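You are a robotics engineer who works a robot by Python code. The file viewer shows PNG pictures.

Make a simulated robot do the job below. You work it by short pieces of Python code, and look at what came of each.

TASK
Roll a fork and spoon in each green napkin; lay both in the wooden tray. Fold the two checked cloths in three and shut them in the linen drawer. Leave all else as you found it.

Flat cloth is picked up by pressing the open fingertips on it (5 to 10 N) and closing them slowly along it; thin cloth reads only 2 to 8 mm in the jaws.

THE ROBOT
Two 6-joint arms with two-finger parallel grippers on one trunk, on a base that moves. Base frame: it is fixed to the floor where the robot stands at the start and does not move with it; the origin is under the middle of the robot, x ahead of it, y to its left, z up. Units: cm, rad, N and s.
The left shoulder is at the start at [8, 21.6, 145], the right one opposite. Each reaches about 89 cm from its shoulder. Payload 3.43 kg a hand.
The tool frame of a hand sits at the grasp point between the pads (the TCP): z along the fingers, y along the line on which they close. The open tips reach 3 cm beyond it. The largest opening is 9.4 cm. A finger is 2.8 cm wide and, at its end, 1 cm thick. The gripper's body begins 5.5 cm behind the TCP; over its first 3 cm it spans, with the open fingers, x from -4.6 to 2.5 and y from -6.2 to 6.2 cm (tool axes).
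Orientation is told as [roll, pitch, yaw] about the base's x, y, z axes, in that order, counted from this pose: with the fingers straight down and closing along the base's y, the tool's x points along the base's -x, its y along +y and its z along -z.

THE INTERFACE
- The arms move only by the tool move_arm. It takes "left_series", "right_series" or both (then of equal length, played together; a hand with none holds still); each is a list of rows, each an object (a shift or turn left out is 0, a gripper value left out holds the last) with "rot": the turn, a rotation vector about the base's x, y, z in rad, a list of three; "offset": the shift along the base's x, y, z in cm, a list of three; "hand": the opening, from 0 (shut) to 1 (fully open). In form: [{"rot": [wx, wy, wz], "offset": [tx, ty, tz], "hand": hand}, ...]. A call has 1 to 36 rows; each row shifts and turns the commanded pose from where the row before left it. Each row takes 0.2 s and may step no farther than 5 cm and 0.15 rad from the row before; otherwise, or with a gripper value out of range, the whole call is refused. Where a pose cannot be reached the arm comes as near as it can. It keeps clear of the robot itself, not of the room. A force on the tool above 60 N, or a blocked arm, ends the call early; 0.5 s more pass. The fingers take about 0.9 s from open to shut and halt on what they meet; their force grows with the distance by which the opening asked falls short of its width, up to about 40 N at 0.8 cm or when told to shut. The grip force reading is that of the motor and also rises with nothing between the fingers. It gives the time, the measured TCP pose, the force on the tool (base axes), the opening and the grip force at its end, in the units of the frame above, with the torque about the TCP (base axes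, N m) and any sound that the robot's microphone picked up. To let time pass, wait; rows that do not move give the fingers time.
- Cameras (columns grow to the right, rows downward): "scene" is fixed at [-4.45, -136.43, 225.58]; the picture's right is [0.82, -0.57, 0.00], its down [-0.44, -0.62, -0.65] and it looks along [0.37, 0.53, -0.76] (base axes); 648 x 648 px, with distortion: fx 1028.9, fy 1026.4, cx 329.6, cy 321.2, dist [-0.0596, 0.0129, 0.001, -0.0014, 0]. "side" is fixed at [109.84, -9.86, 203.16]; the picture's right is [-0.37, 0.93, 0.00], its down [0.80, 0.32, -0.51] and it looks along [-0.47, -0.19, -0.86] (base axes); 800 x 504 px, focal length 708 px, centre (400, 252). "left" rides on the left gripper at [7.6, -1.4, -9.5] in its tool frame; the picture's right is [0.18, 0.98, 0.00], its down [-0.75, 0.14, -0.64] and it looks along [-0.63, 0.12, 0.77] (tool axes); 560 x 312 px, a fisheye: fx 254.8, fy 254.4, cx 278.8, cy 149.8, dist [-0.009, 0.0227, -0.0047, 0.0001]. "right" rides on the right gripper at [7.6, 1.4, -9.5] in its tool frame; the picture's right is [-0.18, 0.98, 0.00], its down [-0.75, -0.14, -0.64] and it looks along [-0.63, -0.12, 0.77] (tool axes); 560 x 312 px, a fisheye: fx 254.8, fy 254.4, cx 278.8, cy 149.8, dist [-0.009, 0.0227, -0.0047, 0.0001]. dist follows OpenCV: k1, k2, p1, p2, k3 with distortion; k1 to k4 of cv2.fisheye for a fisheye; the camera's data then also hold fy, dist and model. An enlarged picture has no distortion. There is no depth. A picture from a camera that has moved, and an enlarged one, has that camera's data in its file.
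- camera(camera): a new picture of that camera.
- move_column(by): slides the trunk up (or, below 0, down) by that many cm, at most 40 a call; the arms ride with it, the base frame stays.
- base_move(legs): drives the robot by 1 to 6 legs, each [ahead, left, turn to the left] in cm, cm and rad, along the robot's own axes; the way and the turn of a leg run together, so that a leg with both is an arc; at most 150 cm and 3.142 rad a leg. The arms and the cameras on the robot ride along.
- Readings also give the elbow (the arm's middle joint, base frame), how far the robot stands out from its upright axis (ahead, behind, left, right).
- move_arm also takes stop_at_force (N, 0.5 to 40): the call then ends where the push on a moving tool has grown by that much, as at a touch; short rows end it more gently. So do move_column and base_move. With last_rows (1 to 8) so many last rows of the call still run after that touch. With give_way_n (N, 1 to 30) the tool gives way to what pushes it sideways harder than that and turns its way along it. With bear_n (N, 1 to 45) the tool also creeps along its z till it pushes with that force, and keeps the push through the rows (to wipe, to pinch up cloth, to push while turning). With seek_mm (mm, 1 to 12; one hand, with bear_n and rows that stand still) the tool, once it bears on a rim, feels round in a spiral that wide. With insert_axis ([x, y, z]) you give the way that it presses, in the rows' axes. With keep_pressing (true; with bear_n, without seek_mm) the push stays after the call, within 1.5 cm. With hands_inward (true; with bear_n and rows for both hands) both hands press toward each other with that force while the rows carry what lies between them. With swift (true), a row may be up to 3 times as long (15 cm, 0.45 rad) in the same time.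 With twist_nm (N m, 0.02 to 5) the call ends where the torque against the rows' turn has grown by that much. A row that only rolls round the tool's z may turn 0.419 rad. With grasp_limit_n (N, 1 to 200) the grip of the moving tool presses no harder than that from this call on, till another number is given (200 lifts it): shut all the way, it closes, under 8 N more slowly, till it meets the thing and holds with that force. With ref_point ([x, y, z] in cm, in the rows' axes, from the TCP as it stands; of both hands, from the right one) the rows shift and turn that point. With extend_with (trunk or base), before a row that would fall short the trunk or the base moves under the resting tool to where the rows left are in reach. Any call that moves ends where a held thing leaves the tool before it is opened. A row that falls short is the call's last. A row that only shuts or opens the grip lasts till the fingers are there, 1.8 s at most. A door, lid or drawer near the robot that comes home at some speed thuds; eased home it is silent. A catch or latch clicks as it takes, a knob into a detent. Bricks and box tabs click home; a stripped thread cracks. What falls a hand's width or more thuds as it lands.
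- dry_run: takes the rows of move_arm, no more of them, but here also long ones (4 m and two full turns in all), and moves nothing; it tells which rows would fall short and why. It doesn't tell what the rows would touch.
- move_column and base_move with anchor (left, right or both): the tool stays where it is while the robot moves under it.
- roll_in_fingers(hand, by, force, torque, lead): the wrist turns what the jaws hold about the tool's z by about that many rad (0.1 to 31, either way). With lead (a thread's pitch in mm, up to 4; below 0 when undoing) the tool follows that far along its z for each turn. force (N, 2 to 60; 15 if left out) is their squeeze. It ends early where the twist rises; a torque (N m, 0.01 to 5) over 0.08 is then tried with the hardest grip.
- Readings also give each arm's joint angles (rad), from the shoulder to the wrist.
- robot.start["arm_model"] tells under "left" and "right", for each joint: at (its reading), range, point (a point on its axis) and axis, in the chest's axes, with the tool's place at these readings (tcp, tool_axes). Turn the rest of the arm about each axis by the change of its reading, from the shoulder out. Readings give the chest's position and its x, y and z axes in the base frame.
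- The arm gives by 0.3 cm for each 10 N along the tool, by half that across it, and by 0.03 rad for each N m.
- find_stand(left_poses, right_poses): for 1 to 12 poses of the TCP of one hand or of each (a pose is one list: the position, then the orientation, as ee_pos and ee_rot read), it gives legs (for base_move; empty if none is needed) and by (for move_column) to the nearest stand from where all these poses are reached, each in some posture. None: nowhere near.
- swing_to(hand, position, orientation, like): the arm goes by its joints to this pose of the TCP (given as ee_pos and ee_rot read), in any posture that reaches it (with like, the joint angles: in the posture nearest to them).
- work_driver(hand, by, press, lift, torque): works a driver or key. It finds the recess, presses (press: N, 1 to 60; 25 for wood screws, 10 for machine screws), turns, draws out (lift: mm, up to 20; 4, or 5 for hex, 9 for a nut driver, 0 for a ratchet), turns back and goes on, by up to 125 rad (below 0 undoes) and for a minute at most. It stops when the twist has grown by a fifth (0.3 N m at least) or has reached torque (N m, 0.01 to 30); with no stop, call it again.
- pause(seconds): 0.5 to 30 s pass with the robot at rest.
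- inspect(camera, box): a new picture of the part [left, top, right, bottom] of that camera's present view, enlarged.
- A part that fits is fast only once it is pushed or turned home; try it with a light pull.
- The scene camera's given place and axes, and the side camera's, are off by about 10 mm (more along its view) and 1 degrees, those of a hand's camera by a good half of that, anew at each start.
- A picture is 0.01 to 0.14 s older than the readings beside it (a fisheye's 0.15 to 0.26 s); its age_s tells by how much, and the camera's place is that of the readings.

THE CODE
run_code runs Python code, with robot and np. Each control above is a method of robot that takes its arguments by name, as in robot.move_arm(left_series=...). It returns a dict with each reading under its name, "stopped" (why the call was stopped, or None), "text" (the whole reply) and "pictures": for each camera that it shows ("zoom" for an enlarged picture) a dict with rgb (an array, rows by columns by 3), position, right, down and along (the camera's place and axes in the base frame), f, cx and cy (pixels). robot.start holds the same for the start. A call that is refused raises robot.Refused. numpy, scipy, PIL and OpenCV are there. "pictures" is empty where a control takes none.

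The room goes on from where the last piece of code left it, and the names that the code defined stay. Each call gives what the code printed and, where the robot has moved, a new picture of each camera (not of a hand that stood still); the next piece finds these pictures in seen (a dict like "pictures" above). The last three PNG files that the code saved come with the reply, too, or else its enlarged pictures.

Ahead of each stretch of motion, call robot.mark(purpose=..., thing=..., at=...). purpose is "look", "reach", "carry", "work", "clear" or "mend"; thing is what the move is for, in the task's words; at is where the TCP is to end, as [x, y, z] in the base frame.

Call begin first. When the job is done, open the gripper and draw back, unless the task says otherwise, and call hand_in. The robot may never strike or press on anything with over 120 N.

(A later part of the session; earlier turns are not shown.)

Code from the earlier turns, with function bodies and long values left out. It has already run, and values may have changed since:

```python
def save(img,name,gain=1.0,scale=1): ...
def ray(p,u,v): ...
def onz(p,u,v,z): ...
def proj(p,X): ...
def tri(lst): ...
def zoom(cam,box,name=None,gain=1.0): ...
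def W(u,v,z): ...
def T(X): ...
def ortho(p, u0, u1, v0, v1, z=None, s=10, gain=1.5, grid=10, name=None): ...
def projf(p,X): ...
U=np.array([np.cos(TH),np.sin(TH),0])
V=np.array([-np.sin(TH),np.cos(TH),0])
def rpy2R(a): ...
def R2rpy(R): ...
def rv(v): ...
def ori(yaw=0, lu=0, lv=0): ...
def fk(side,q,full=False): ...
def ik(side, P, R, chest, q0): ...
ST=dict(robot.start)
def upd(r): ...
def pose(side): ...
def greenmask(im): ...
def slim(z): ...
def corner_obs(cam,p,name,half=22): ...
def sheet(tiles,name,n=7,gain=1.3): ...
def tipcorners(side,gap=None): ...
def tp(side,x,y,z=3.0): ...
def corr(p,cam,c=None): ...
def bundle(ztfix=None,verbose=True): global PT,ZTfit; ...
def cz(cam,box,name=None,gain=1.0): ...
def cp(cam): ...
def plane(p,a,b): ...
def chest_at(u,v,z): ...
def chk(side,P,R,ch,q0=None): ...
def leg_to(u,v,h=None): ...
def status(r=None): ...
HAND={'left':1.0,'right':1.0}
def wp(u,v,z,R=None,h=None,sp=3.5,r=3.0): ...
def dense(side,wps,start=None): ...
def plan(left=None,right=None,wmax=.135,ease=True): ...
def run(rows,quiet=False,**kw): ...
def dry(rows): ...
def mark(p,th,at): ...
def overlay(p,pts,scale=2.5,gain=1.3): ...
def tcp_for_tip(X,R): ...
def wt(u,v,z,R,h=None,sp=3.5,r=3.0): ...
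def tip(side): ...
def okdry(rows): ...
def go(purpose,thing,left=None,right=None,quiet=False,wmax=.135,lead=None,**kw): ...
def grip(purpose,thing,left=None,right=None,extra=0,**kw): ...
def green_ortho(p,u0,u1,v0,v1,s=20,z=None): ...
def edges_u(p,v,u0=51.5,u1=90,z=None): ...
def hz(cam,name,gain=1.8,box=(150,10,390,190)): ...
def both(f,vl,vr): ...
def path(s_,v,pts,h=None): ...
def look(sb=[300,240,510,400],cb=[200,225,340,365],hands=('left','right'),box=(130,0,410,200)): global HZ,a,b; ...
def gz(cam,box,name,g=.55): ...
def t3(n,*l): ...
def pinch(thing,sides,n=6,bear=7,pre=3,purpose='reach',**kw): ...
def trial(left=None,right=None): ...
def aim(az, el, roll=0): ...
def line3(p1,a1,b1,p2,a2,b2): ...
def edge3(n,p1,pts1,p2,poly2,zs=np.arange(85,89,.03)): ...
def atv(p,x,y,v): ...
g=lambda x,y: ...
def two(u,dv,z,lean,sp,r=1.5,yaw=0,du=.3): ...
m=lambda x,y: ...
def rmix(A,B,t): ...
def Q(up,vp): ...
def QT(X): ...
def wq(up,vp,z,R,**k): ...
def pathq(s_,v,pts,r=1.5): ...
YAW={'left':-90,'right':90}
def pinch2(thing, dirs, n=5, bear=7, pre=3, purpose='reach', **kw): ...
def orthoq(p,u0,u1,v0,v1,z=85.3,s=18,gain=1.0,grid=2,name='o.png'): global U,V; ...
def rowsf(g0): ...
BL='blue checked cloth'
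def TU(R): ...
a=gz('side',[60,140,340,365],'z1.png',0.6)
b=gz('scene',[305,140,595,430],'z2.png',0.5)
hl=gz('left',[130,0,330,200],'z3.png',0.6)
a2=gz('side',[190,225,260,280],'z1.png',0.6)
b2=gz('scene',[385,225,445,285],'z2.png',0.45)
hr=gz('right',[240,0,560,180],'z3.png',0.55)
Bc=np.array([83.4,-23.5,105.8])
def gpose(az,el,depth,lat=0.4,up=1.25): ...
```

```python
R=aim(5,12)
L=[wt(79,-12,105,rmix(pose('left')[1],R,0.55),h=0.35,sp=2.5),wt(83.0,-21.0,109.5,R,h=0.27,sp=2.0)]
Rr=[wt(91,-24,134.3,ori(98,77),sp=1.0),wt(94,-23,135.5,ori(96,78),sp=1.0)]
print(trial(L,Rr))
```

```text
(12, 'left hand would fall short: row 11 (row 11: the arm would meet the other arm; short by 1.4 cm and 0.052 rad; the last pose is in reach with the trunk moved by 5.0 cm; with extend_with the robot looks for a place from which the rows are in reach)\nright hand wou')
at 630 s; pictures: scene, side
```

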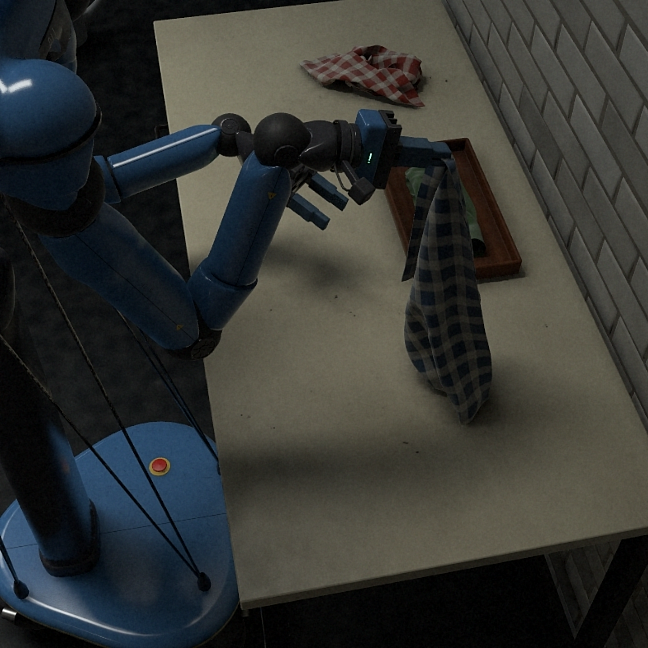

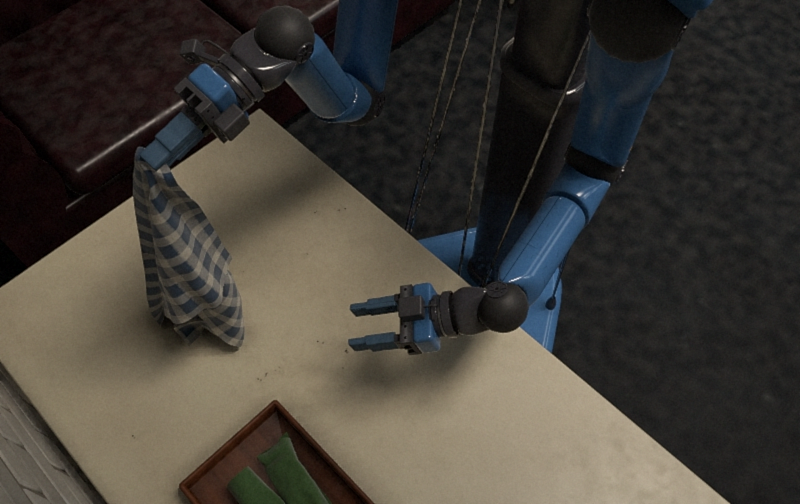

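```python
R=aim(0,12)
L=[wt(80,-11,104.5,rmix(pose('left')[1],R,0.55),h=0.35,sp=2.0),wt(84.5,-20.3,108.0,R,h=0.27,sp=1.6)]
Rr=[wt(92.5,-24,133.5,ori(97,76),sp=1.0),wt(94,-23,134,ori(95,76),sp=1.0)]
r=go('reach',BL,left=L,right=Rr)
a=gz('side',[130,200,290,340],'z1.png',0.6)
b=gz('scene',[385,200,505,320],'z2.png',0.45)
hl=gz('left',[170,0,370,200],'z3.png',0.6)
```

```text
left uvz [ 81.54 -20.41 108.56] dir [ 0.98  0.   -0.21] y [-0.  1.  0.] F [-1.1 -0.4  2.7] gap 2.53 gF 0.0 q [-49.   3. 101. -65. -55.  64.]
right uvz [ 91.09 -23.04 134.62] dir [ 0.97  0.   -0.24] y [-0.24 -0.09 -0.97] F [2.  2.4 1.4] gap 0.21 gF 20.5 q [-20.  24. 128. -20. -78. -86.]
t 632.8 chest [ 29.3 -14.  144.9] hd -0.421
  | left joints allow a turn about the tool's z of: [4.014, -1.745]
  | right joints allow a turn about the tool's z of: [4.363, -1.396]
at 634 s; pictures: scene, right, left, side, z1.png, z2.png, z3.png
```

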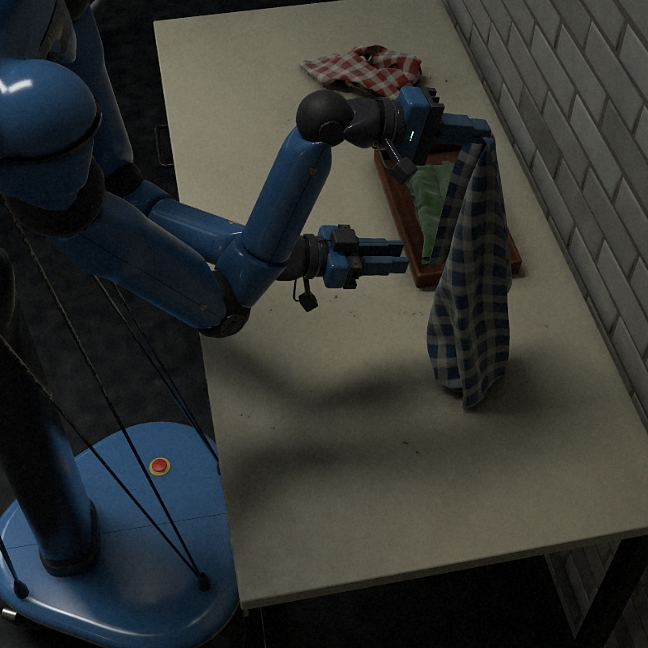

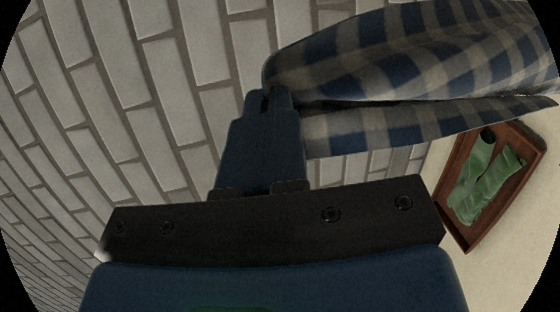

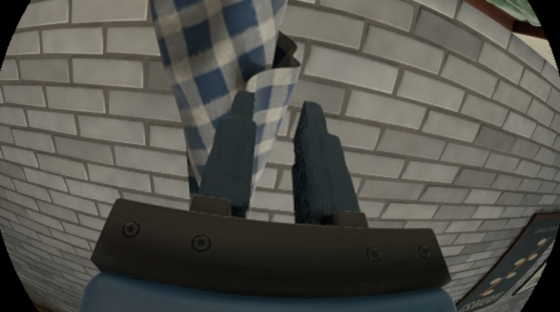

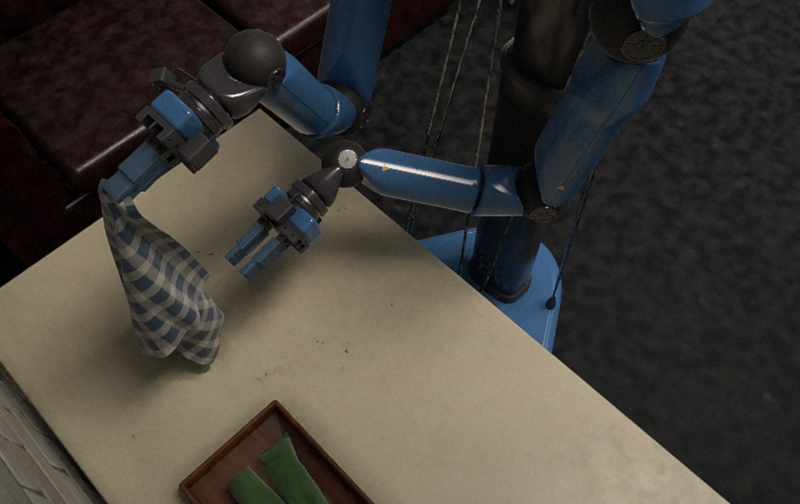

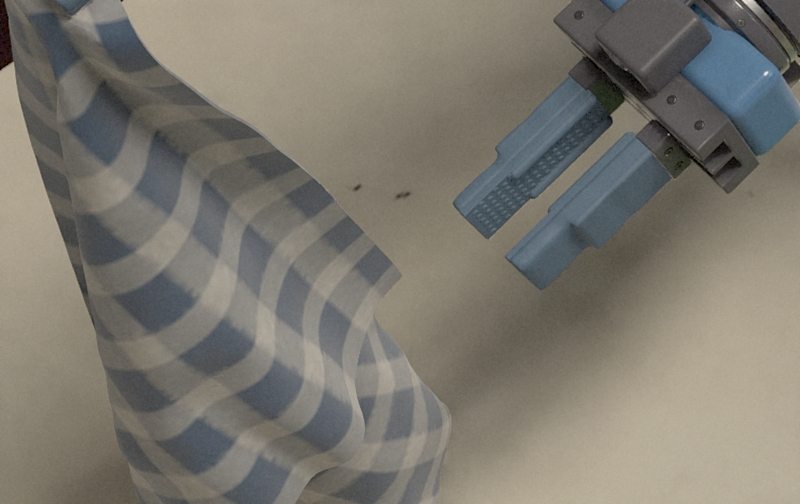

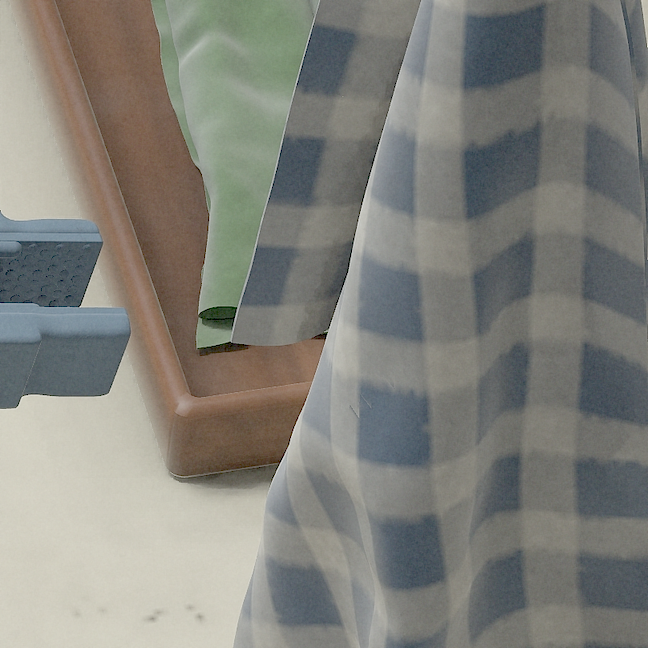

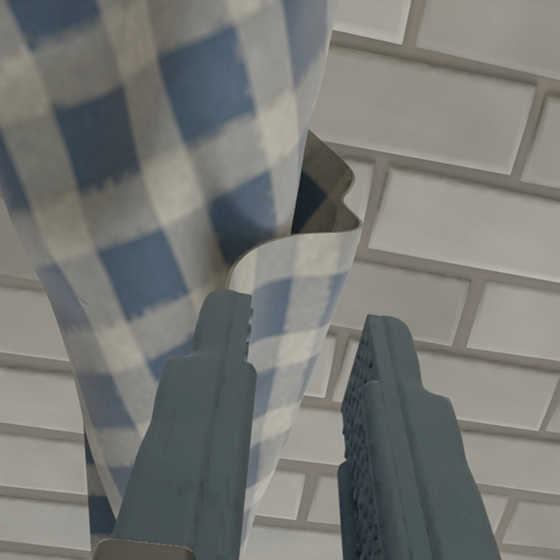

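```python
t3('B old',(a,402,276),(b,232,342))
import time; time.sleep(2.2)
a=gz('side',[170,245,260,305],'z1.png',0.6)
b=gz('scene',[395,220,465,290],'z2.png',0.45)
hl=gz('left',[170,0,370,200],'z3.png',0.6)
```

```text
B old [ 88.  -22.2 107.7] [0.14, 0.14]
at 634 s; pictures: z1.png, z2.png, z3.png
```

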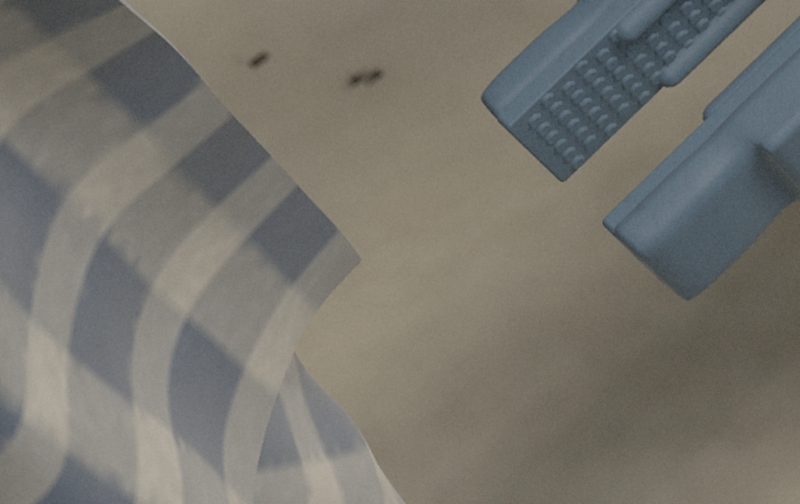

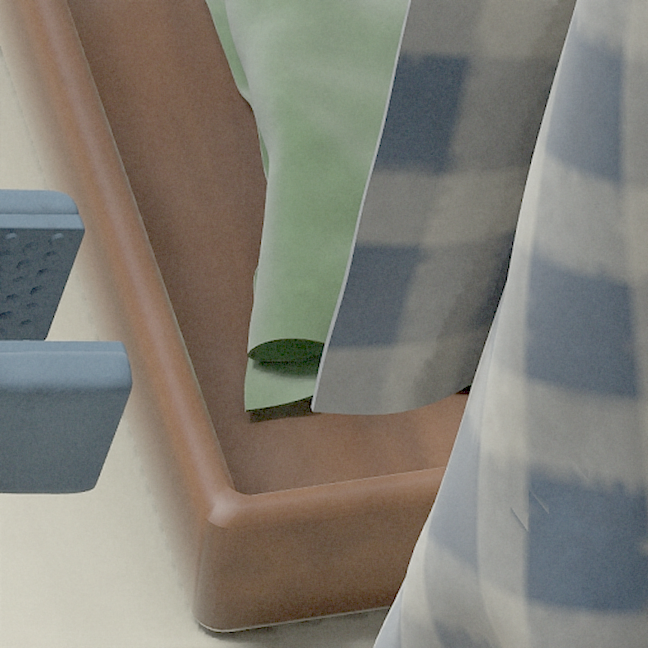

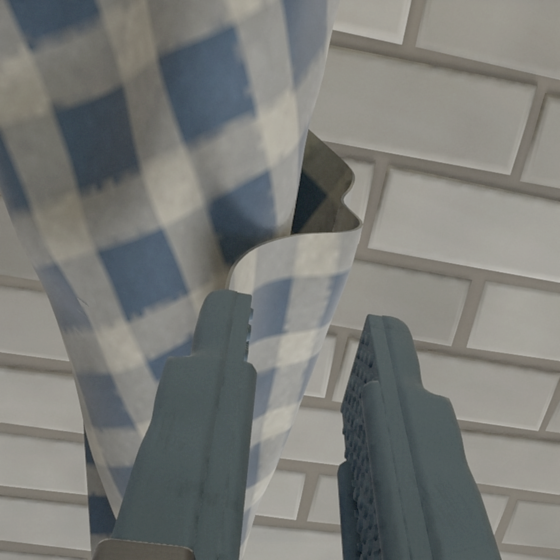

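```python
Bc=t3('B',(a,361,260),(b,312,410))
t3('hem up',(a,295,183),(b,354,244))
t3('inner',(a,291,283),(b,393,343))
t3('right finger tip top',(a,483,97),(b,128,345)); t3('right finger tip bottom',(a,564,182),(b,92,490))
R=pose('left')[1]; tp=tip('left'); print(tp)
for sx in (-1.3,1.3):
    print(T(W(*tp)+R[:,0]*sx-R[:,1]*1.27))
print([np.round(T(onz(a,x,y,Bc[2]-0.1*i)),1) for i,(x,y) in enumerate(((361,260),(315,320),(283,380),(258,470)))])
print([np.round(T(onz(hl,x,y,Bc[2]-0.3)),1) for x,y in ((229,285),(240,256),(290,235))])
for x,y in ((512,262),(490,335),(460,420)):
    print('scene',[np.round(atv(b,x,y,v),1) for v in (-23,-24,-26)])
```

```text
B [ 88.  -22.4 107.7] [0.07, 0.07]
hem up [ 88.5 -22.1 111.4] [0.08, 0.08]
inner [ 89.4 -22.1 108.8] [0.06, 0.06]
right finger tip top [ 84.7 -22.2 109.8] [0.12, 0.12]
right finger tip bottom [ 84.2 -22.  106.1] [0.06, 0.06]
[ 84.47461928 -20.39507946 107.94113216]
[ 84.74710411 -21.66730957 109.21002245]
[ 84.21073209 -21.66282702 106.66595386]
[array([ 88.1, -22.4, 107.7]), array([ 89.4, -22. , 107.6]), array([ 90.5, -21.5, 107.5]), array([ 91.9, -20.4, 107.4])]
[array([ 86.7, -22.3, 107.4]), array([ 90.3, -22.2, 107.4]), array([ 95.4, -20.5, 107.4])]
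scene [array([ 90.9, -23. , 111.4]), array([ 90.5, -24. , 112.5]), array([ 89.8, -26. , 114.7])]
scene [array([ 90.7, -23. , 109.7]), array([ 90.3, -24. , 110.8]), array([ 89.6, -26. , 113. ])]
scene [array([ 90.4, -23. , 107.6]), array([ 90. , -24. , 108.8]), array([ 89.2, -26. , 111. ])]
at 634 s; pictures: none, as the robot has not moved
```

```python
p0,R=gpose(8,10,-1.3,lat=0.45,up=1.1); p1,_=gpose(8,10,2.45,lat=0.45,up=1.1)
print(p0,p1)
r=go('reach',BL,left=[wt(*p0,R,h=0.27,sp=1.0,r=0.6),wt(*p1,R,h=0.27,sp=0.8)])
a=gz('side',[160,240,250,300],'z1.png',0.6)
b=gz('scene',[405,220,475,290],'z2.png',0.45)
hl=gz('left',[190,20,350,180],'z3.png',0.6)
```

```text
[ 86.66109094 -22.08326996 108.99495671] [ 90.3181797  -21.56929965 108.34377605]
Traceback (most recent call last):
  File "code222", line 3, in <module>
    r=go('reach',BL,left=[wt(*p0,R,h=0.27,sp=1.0,r=0.6),wt(*p1,R,h=0.27,sp=0.8)])
  File "code14", line 9, in go
    rows=plan(left,right,wmax); okdry(rows)
                                ~~~~~^^^^^^
  File "code14", line 6, in okdry
    if 'short' in r['text'] and 'would fall short' in r['text']: raise RuntimeError(r['text'])
                                                                 ^^^^^^^^^^^^^^^^^^^^^^^^^^^^^
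RuntimeError: left hand would fall short: row 2, 3, 4 (row 2: the arm would meet the other arm; short by 0.6 cm and 0.035 rad; another posture of the arm reaches the last pose; with extend_with the robot looks for a place from which the rows are in reach)
at 634 s; pictures: scene, side
```

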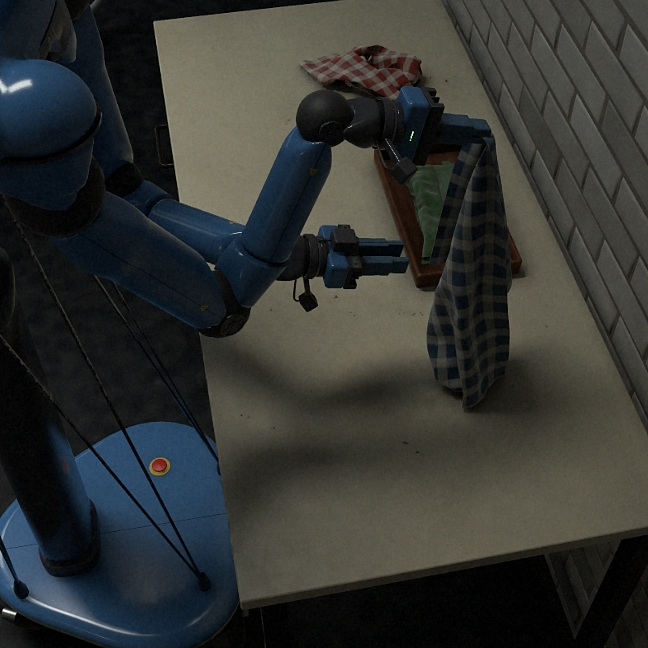

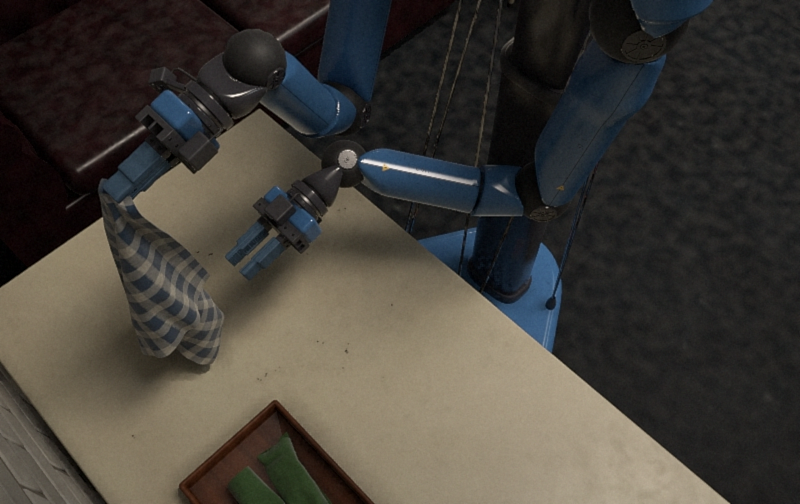

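```python
R=aim(-2,10)
r=go('reach',BL,left=[wt(86.9,-21.85,109.0,R,h=0.27,sp=1.0,r=0.6),wt(90.4,-21.7,108.35,R,h=0.27,sp=0.8)])
a=gz('side',[160,240,250,300],'z1.png',0.6)
b=gz('scene',[405,220,475,290],'z2.png',0.45)
hl=gz('left',[190,20,350,180],'z3.png',0.6)
```

```text
left uvz [ 87.46 -21.55 108.86] dir [ 0.98 -0.04 -0.17] y [ 0.04  1.   -0.  ] F [-1.   0.3  2.9] gap 2.53 gF 0.0 q [-43.   9.  92. -64. -46.  64.]
right uvz [ 91.12 -22.95 134.69] dir [ 0.97  0.   -0.24] y [-0.24 -0.09 -0.97] F [1.2 2.3 1.4] gap 0.21 gF 20.5 q [-21.  24. 128. -20. -78. -86.]
t 636.3 chest [ 29.3 -14.  144.9] hd -0.421
  | left joints allow a turn about the tool's z of: [4.014, -1.92]
at 637 s; pictures: scene, left, side, z1.png, z2.png, z3.png
```

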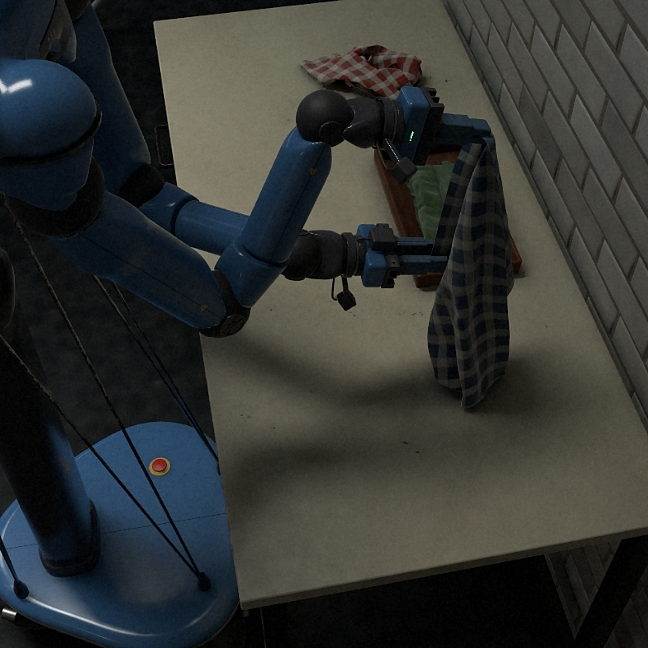

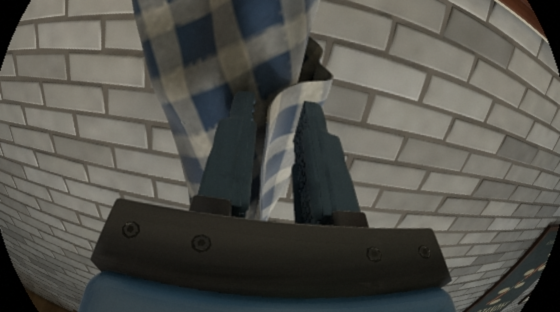

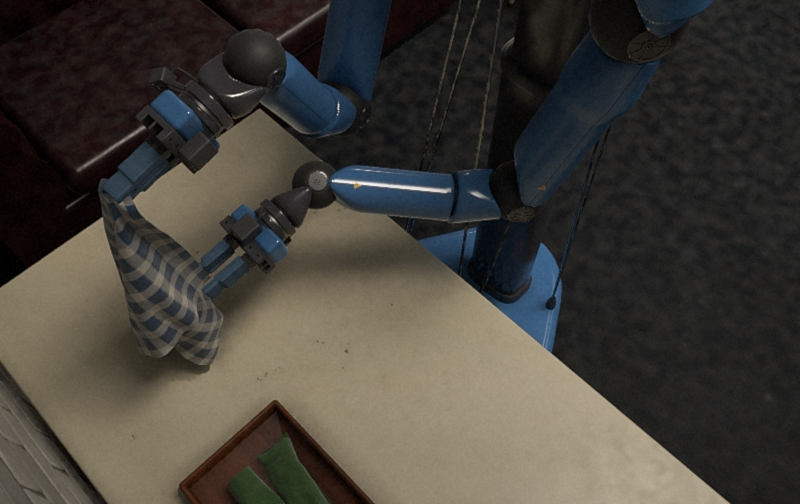

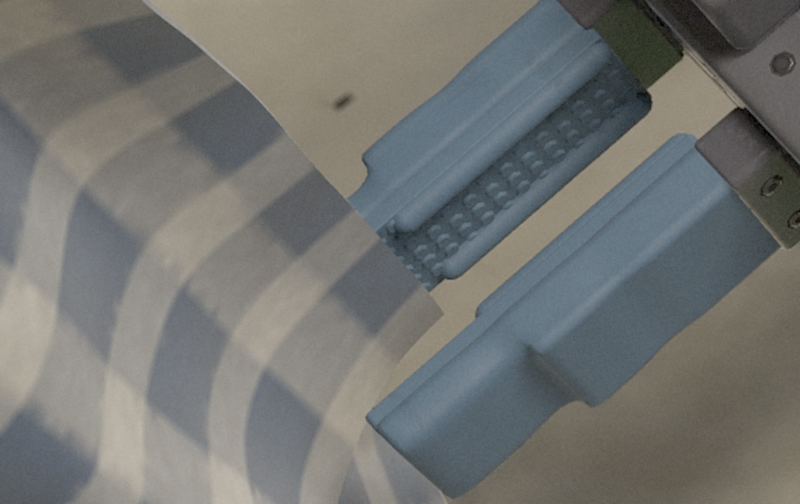

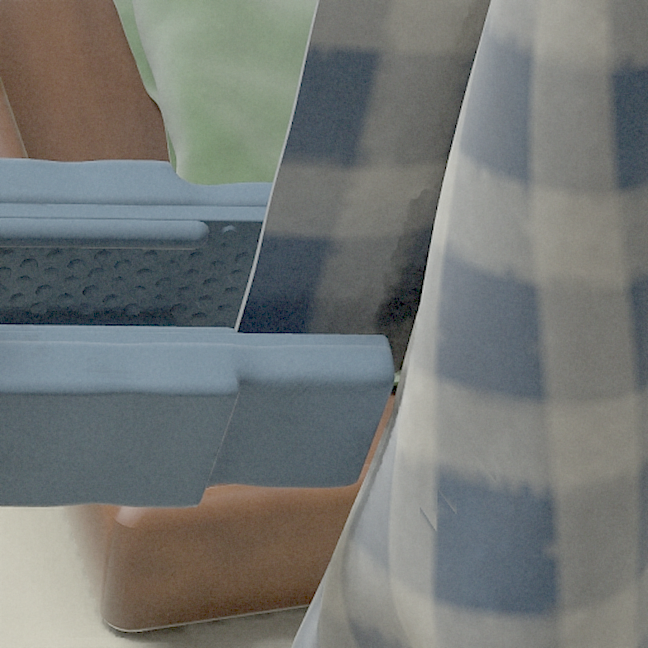

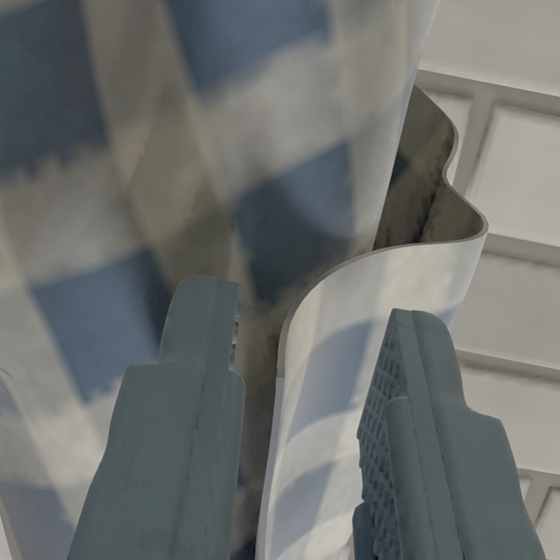

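```python
mark('reach',BL,pose('left')[0])
rows=[{'offset':list(U*0.3),'hand':0.18},{'hand':0.08},{'hand':0.0},{'hand':0.0}]
r=upd(robot.move_arm(left_series=rows,grasp_limit_n=20)); HAND['left']=0; status()
hl=gz('left',[190,20,350,180],'z3.png',0.6)
```

```text
left uvz [ 87.76 -21.52 108.92] dir [ 0.98 -0.04 -0.18] y [ 0.04  1.   -0.  ] F [-1.4  0.2  2.7] gap 0.21 gF 19.0 q [-43.   9.  92. -64. -46.  63.]
right uvz [ 91.11 -22.95 134.7 ] dir [ 0.97  0.   -0.24] y [-0.24 -0.09 -0.97] F [1.2 2.2 1.4] gap 0.21 gF 19.8 q [-21.  24. 128. -20. -78. -86.]
t 638.3 chest [ 29.2 -14.  144.9] hd -0.421
at 638 s; pictures: scene, left, side, z3.png
```

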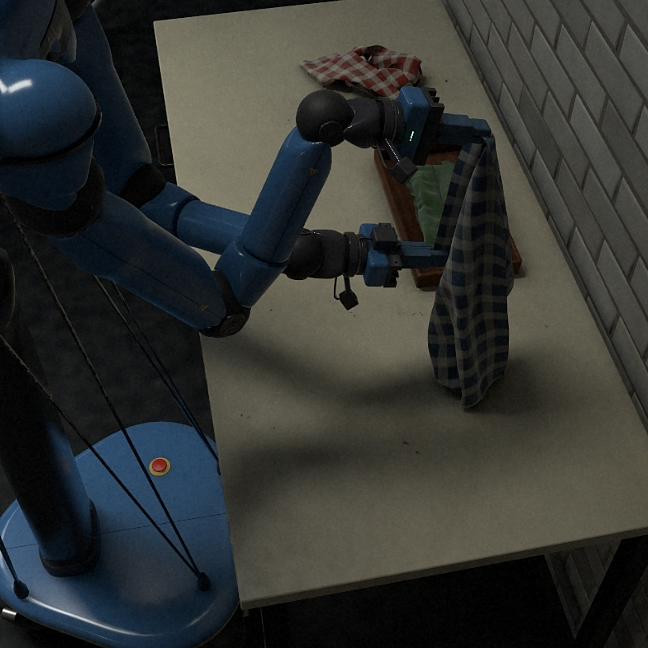

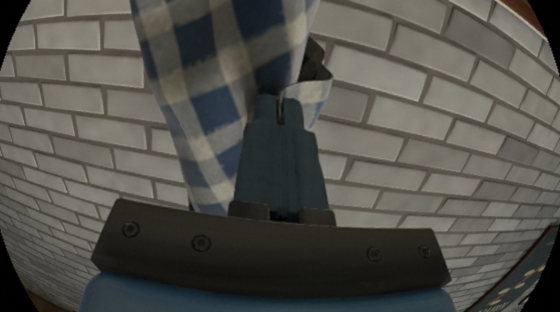

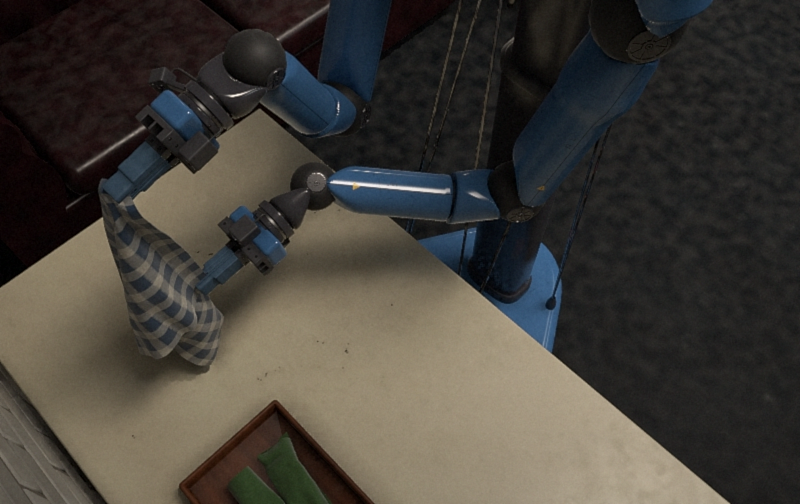

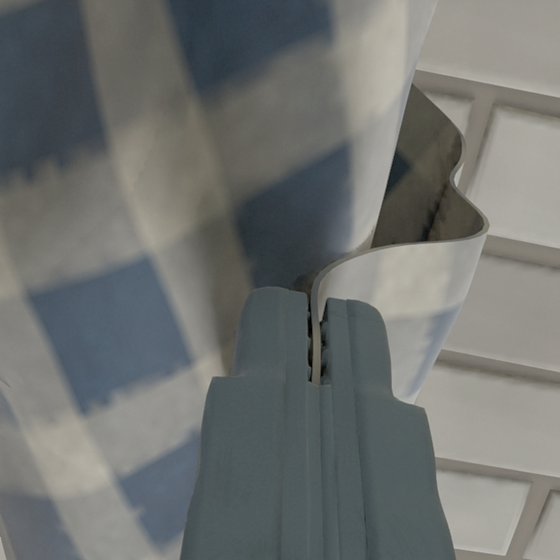

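```python
R0l=pose('left')[1]; R1l=ori(-90,74); R0r=pose('right')[1]; R1r=ori(90,74)
tr0=tip('right'); tr1=np.array([86.5,-26.8,136.5]); du0=tip('left')[0]-tr0[0]
L=[];Rr=[]
for f in (0.25,0.5,0.75,1.0):
    th=np.radians(3+87*f); pr=tr0+(tr1-tr0)*f
    pl=pr+np.array([du0*(1-f),25.4*np.sin(th),-25.4*np.cos(th)])
    L.append(wt(*pl,rmix(R0l,R1l,f),sp=2.2 if f<1 else 1.6,r=4)); Rr.append(wt(*pr,rmix(R0r,R1r,f),sp=2.2,r=1))
r=go('work',BL,left=L,right=Rr)
```

```text
left uvz [ 83.63  -1.47 137.31] dir [ 0.96 -0.   -0.28] y [0.28 0.   0.96] F [-1.8 -0.   1.8] gap 0.21 gF 18.6 q [-18.  23. 144. -18. -94. -86.]
right uvz [ 83.68 -26.87 137.29] dir [ 0.96 -0.01 -0.28] y [-0.28 -0.   -0.96] F [3.7 2.4 1.2] gap 0.21 gF 20.4 q [-19.  23. 144. -18. -94. -86.]
t 642.9 chest [ 29.3 -14.  144.9] hd -0.421
  | left joints allow a turn about the tool's z of: [1.396, -4.363]
  | right joints allow a turn about the tool's z of: [4.363, -1.396]
at 643 s; pictures: scene, right, left, side
```

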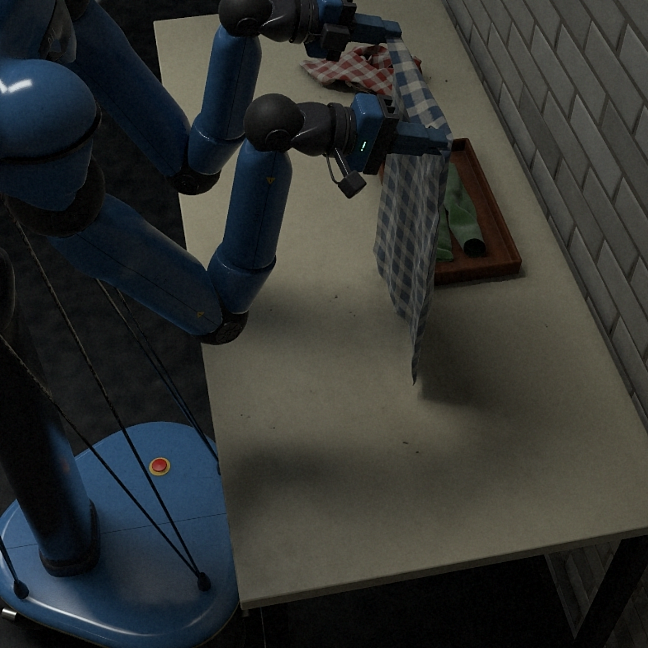

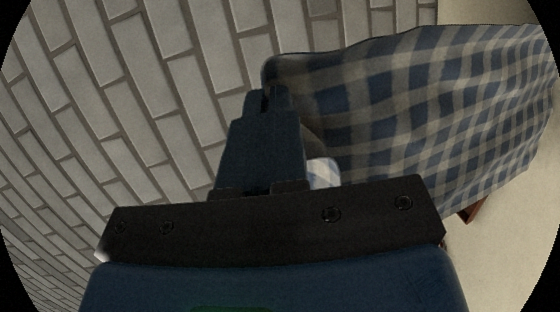

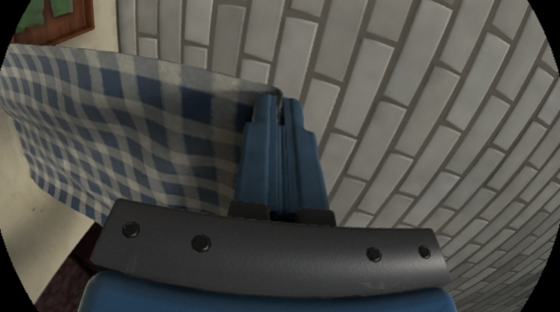

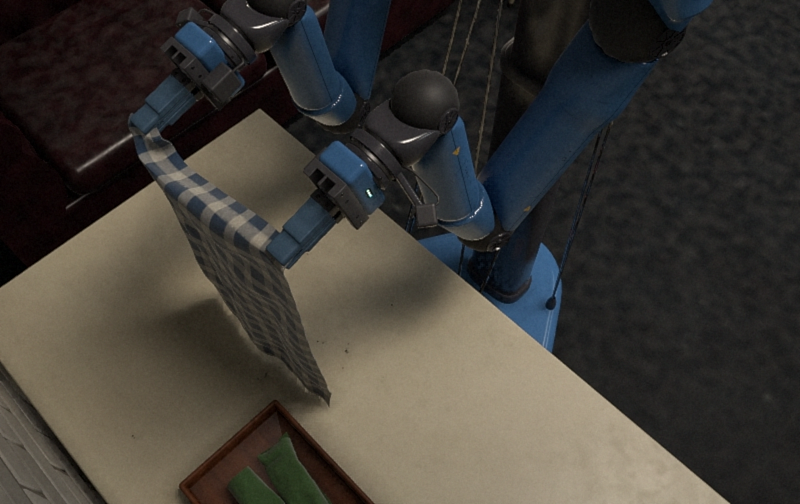

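```python
a=gz('side',[60,100,420,420],'z1.png',0.6)
b=gz('scene',[240,15,620,395],'z2.png',0.5)
c=gz('side',[115,105,315,280],'z3.png',0.6)
```

```text
at 646 s; pictures: z1.png, z2.png, z3.png
```

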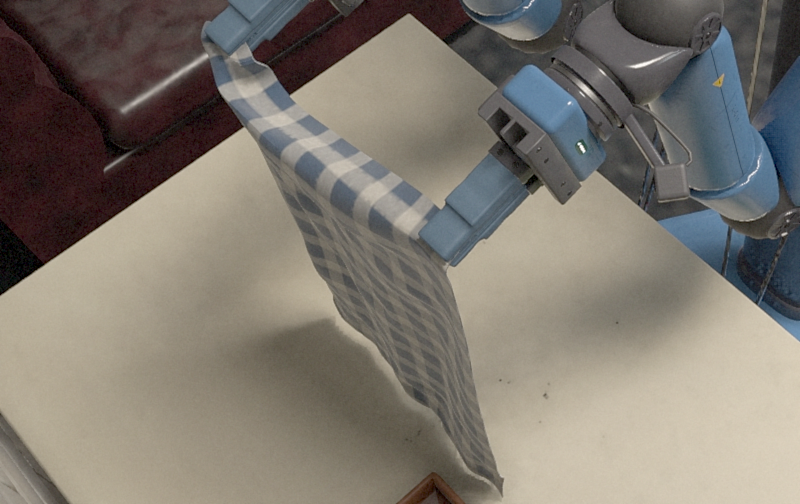

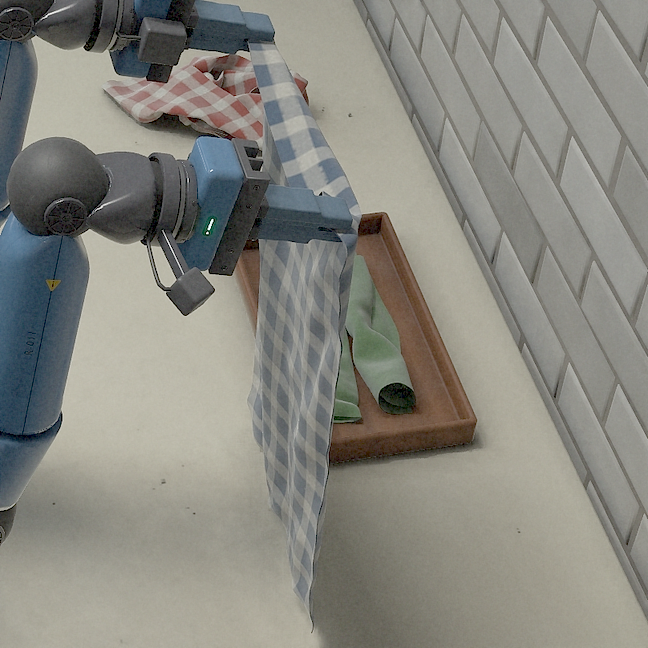

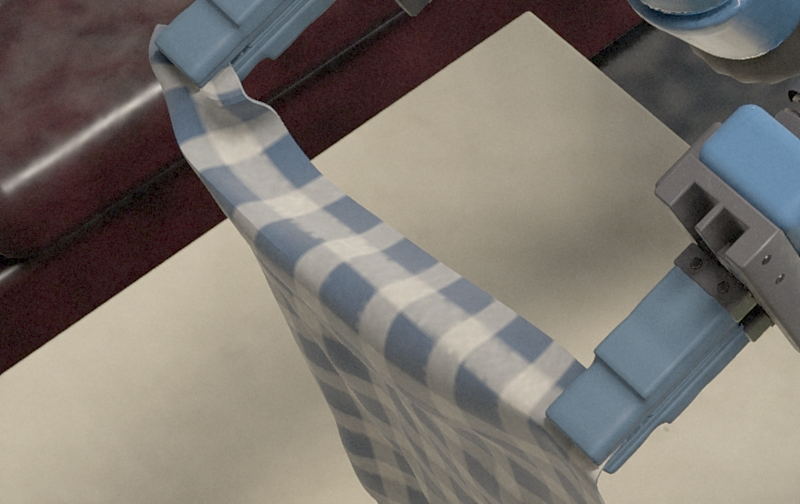

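```python
p1=t3('right bottom',(a,334,298),(b,313,632))
p2=t3('left bottom',(a,503,497),(b,250,425))
print(np.linalg.norm(p1-p2),tip('left'),tip('right'))
a=gz('side',[195,270,355,420],'z1.png',0.6)
b=gz('scene',[330,230,490,390],'z2.png',0.5)
hl=gz('left',[0,0,320,240],'z3.png',0.6)
```

```text
right bottom [ 86.3 -31.7  88.3] [0.08, 0.08]
left bottom [87.5 -1.2 85.7] [0.19, 0.19]
30.667007889801795 [ 86.51412271  -1.47539715 136.47288073] [ 86.56080019 -26.89016651 136.45864403]
at 646 s; pictures: z1.png, z2.png, z3.png
```

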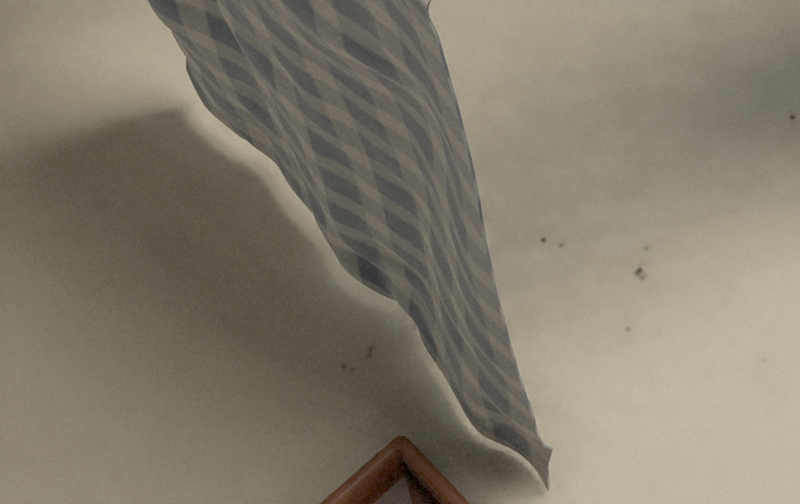

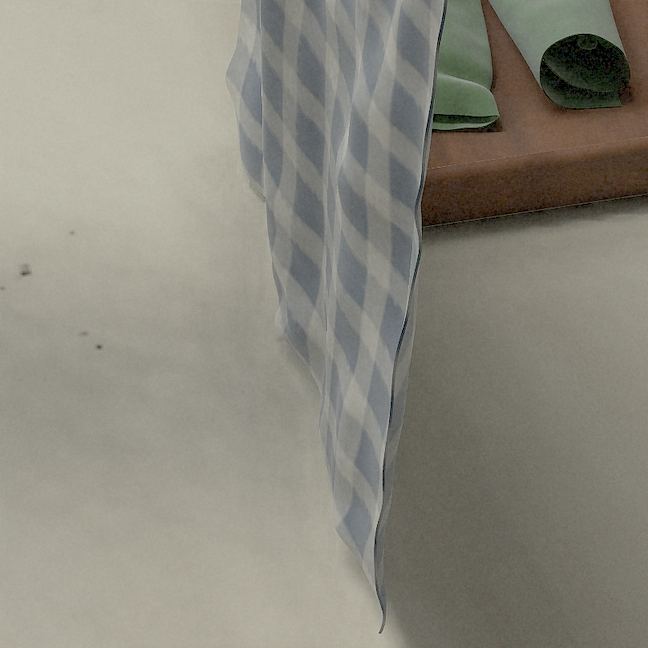

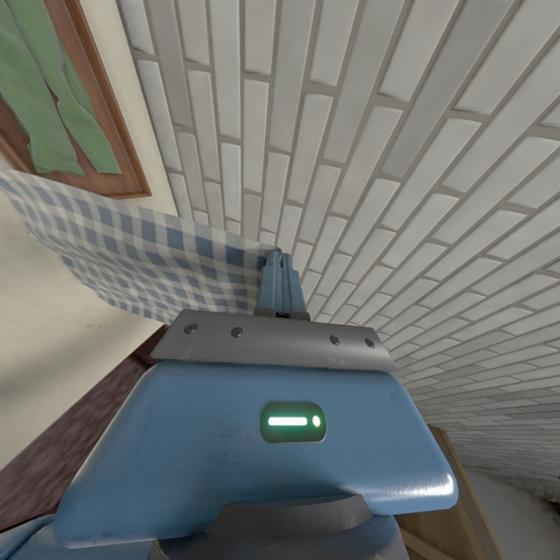

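```python
from scipy.spatial.transform import Rotation as Rot
def inw(side,lean,phi):
    R=ori(YAW[side],lean); y=R[:,1]
    for s in (1,-1):
        R2=Rot.from_rotvec(y*np.radians(phi)*s).as_matrix()@R
        if (R2[:,2]@V)*(1 if side=='right' else -1)*np.sign(phi or 1)>=-1e-9: return R2
print(TU(inw('right',74,30)),TU(inw('right',0,30)))
for ub,zt in ((14,145),(11,145),(14,137)):
    print('base',ub,zt)
    for u,z,l in ((83,136,74),(72,126,62),(60,114,48),(53,105,34),(49,99,20),(49,99,10),(55,93,0),(63,88,-10),(81,85.2,0),(66,100,20),(50,87,30)):
        o=[]
        for side,v,ph in (('left',13,0),('right',-13,30)):
            R=inw(side,l,ph); q,e,el=chk(side,W(u,15+v,z)-3*R[:,2],R,chest_at(ub,15,zt)); o.append((np.round(q).astype(int).tolist(),float(e)))
        print((u,z,l),o)
```

```text
[[ 0.48 -0.87 -0.14]
 [-0.28  0.   -0.96]
 [ 0.83  0.5  -0.24]] [[-0.   -0.87 -0.5 ]
 [-1.    0.   -0.  ]
 [ 0.    0.5  -0.87]]
base 14 145
(83, 136, 74) [([-13, 31, 122, -12, -80, -84], 0.0), ([4, 32, 118, 35, -79, -99], 0.0)]
(72, 126, 62) [([-16, 14, 138, -14, -91, -82], 0.0), ([6, 14, 134, 35, -88, -95], 0.0)]
(60, 114, 48) [([-23, -9, 147, -17, -92, -75], 0.0), ([8, -10, 143, 36, -89, -97], 0.0)]
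(53, 105, 34) [([-26, -19, 144, -14, -93, -69], 0.0), ([9, -21, 140, 35, -90, -100], 0.0)]
(49, 99, 20) [([-24, -20, 138, -8, -99, -68], 0.0), ([9, -23, 134, 33, -95, -97], 0.0)]
(49, 99, 10) [([-21, -13, 134, -4, -112, -71], 0.0), ([8, -16, 131, 33, -106, -89], 0.0)]
(55, 93, 0) [([-15, -1, 112, 0, -111, -75], 0.0), ([6, -3, 109, 31, -106, -87], 0.0)]
(63, 88, -10) [([-11, 17, 80, 2, -106, -79], 0.0), ([4, 15, 77, 30, -102, -88], 0.0)]
(81, 85.2, 0) [([-8, 53, 12, 0, -63, -82], 1.08), ([3, 50, 12, 32, -64, -107], 2.0)]
(66, 100, 20) [([-13, 6, 114, -5, -100, -78], 0.0), ([5, 5, 110, 32, -96, -92], 0.0)]
(50, 87, 30) [([-28, -27, 117, -15, -64, -59], 0.0), ([10, -27, 112, 38, -66, -118], 0.0)]
base 11 145
(83, 136, 74) [([-12, 34, 116, -12, -76, -84], 0.0), ([4, 35, 111, 35, -76, -101], 0.0)]
(72, 126, 62) [([-15, 17, 133, -13, -89, -83], 0.0), ([5, 17, 128, 35, -86, -96], 0.0)]
(60, 114, 48) [([-20, -4, 142, -15, -92, -77], 0.0), ([7, -5, 138, 35, -89, -97], 0.0)]
(53, 105, 34) [([-22, -14, 140, -12, -94, -72], 0.0), ([8, -16, 136, 34, -90, -98], 0.0)]
(49, 99, 20) [([-21, -15, 134, -7, -100, -71], 0.0), ([8, -18, 130, 33, -96, -95], 0.0)]
(49, 99, 10) [([-18, -8, 130, -3, -112, -73], 0.0), ([7, -11, 127, 32, -107, -88], 0.0)]
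(55, 93, 0) [([-13, 4, 107, 0, -110, -77], 0.0), ([5, 1, 103, 31, -105, -87], 0.0)]
(63, 88, -10) [([-10, 22, 72, 2, -104, -80], 0.0), ([4, 20, 69, 30, -100, -89], 0.0)]
(81, 85.2, 0) [([-8, 53, 12, 0, -60, -82], 3.02), ([2, 51, 12, 32, -61, -106], 3.89)]
(66, 100, 20) [([-12, 11, 108, -4, -99, -79], 0.0), ([5, 9, 104, 32, -95, -92], 0.0)]
(50, 87, 30) [([-24, -23, 115, -13, -64, -63], 0.0), ([9, -22, 109, 38, -67, -116], 0.0)]
base 14 137
(83, 136, 74) [([-13, 43, 122, -12, -91, -87], 0.0), ([4, 43, 117, 34, -88, -93], 0.0)]
(72, 126, 62) [([-16, 28, 140, -15, -106, -86], 0.0), ([6, 26, 137, 36, -101, -86], 0.0)]
(60, 114, 48) [([-24, 10, 147, -22, -114, -81], 2.87), ([9, 4, 147, 40, -105, -86], 1.46)]
(53, 105, 34) [([-27, -4, 147, -18, -115, -74], 2.87), ([11, -11, 147, 39, -106, -90], 1.43)]
(49, 99, 20) [([-24, -13, 147, -9, -115, -71], 0.75), ([9, -17, 145, 35, -110, -87], 0.0)]
(49, 99, 10) [([-20, -13, 146, -4, -115, -72], 3.39), ([7, -13, 142, 36, -115, -80], 1.38)]
(55, 93, 0) [([-15, -1, 124, 0, -115, -75], 3.12), ([5, -1, 120, 34, -115, -79], 0.98)]
(63, 88, -10) [([-11, 16, 93, 2, -115, -78], 1.85), ([4, 15, 90, 32, -114, -80], 0.0)]
(81, 85.2, 0) [([-8, 45, 43, 0, -87, -82], 0.0), ([3, 45, 36, 30, -84, -97], 0.0)]
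(66, 100, 20) [([-13, 13, 121, -5, -115, -79], 0.0), ([5, 10, 119, 33, -108, -84], 0.0)]
(50, 87, 30) [([-28, -27, 132, -14, -78, -62], 0.0), ([10, -28, 127, 36, -77, -110], 0.0)]
at 646 s; pictures: none, as the robot has not moved
```

```python
r=go('carry',BL,left=[wt(87,-1.1,138.3,ori(-90,76),sp=1.0)],right=[wt(87.3,-27.2,137.3,inw('right',76,30),sp=1.0)],quiet=True)
mark('carry',BL,W(70,15,138))
r=upd(robot.base_move(legs=[leg_to(14,15)])); print(r['stopped']); status(); print(tip('left'),tip('right'))
```

```text
None
left uvz [ 68.39  28.35 139.08] dir [ 0.97  0.   -0.24] y [ 0.24 -0.    0.97] F [-1.5  0.2  2.9] gap 0.21 gF 19.1 q [-18.  25. 144. -17. -94. -87.]
right uvz [ 69.21   0.77 138.02] dir [ 0.84  0.51 -0.21] y [-0.24  0.   -0.97] F [1.2 1.4 0.4] gap 0.21 gF 20.3 q [  6.  23. 140.  36. -88. -93.]
t 650.6 chest [ 13.6  15.2 145. ] hd -0.417
[ 71.30285816  28.36412938 138.35292963] [ 71.71763147   2.29061055 137.39726022]
at 651 s; pictures: scene, right, left, side
```

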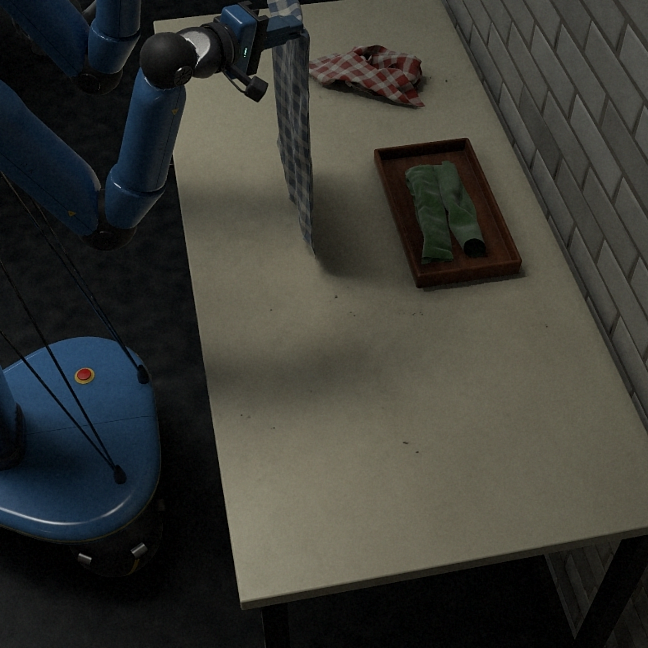

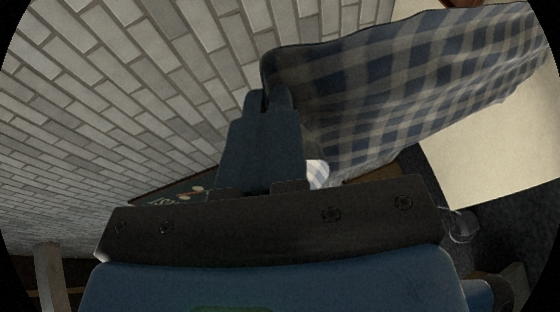

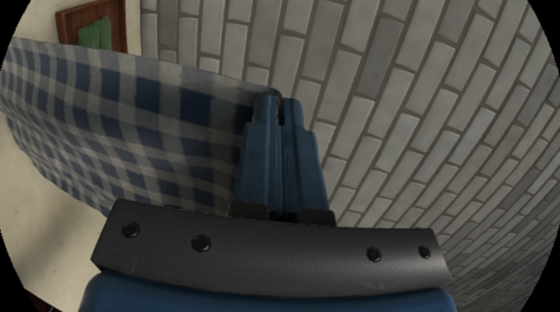

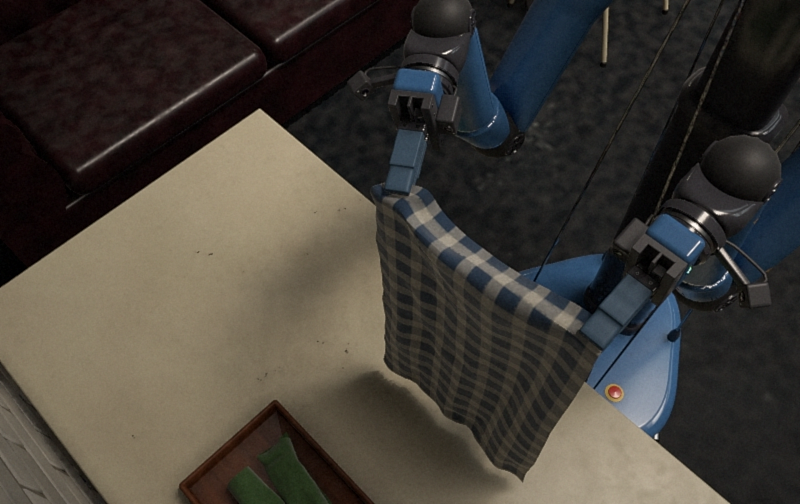

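```python
a=gz('side',[300,170,680,490],'z1.png',0.6)
b=gz('scene',[215,100,385,270],'z2.png',0.5)
c=gz('side',[350,150,450,230],'z3.png',0.6)
```

```text
at 653 s; pictures: z1.png, z2.png, z3.png
```

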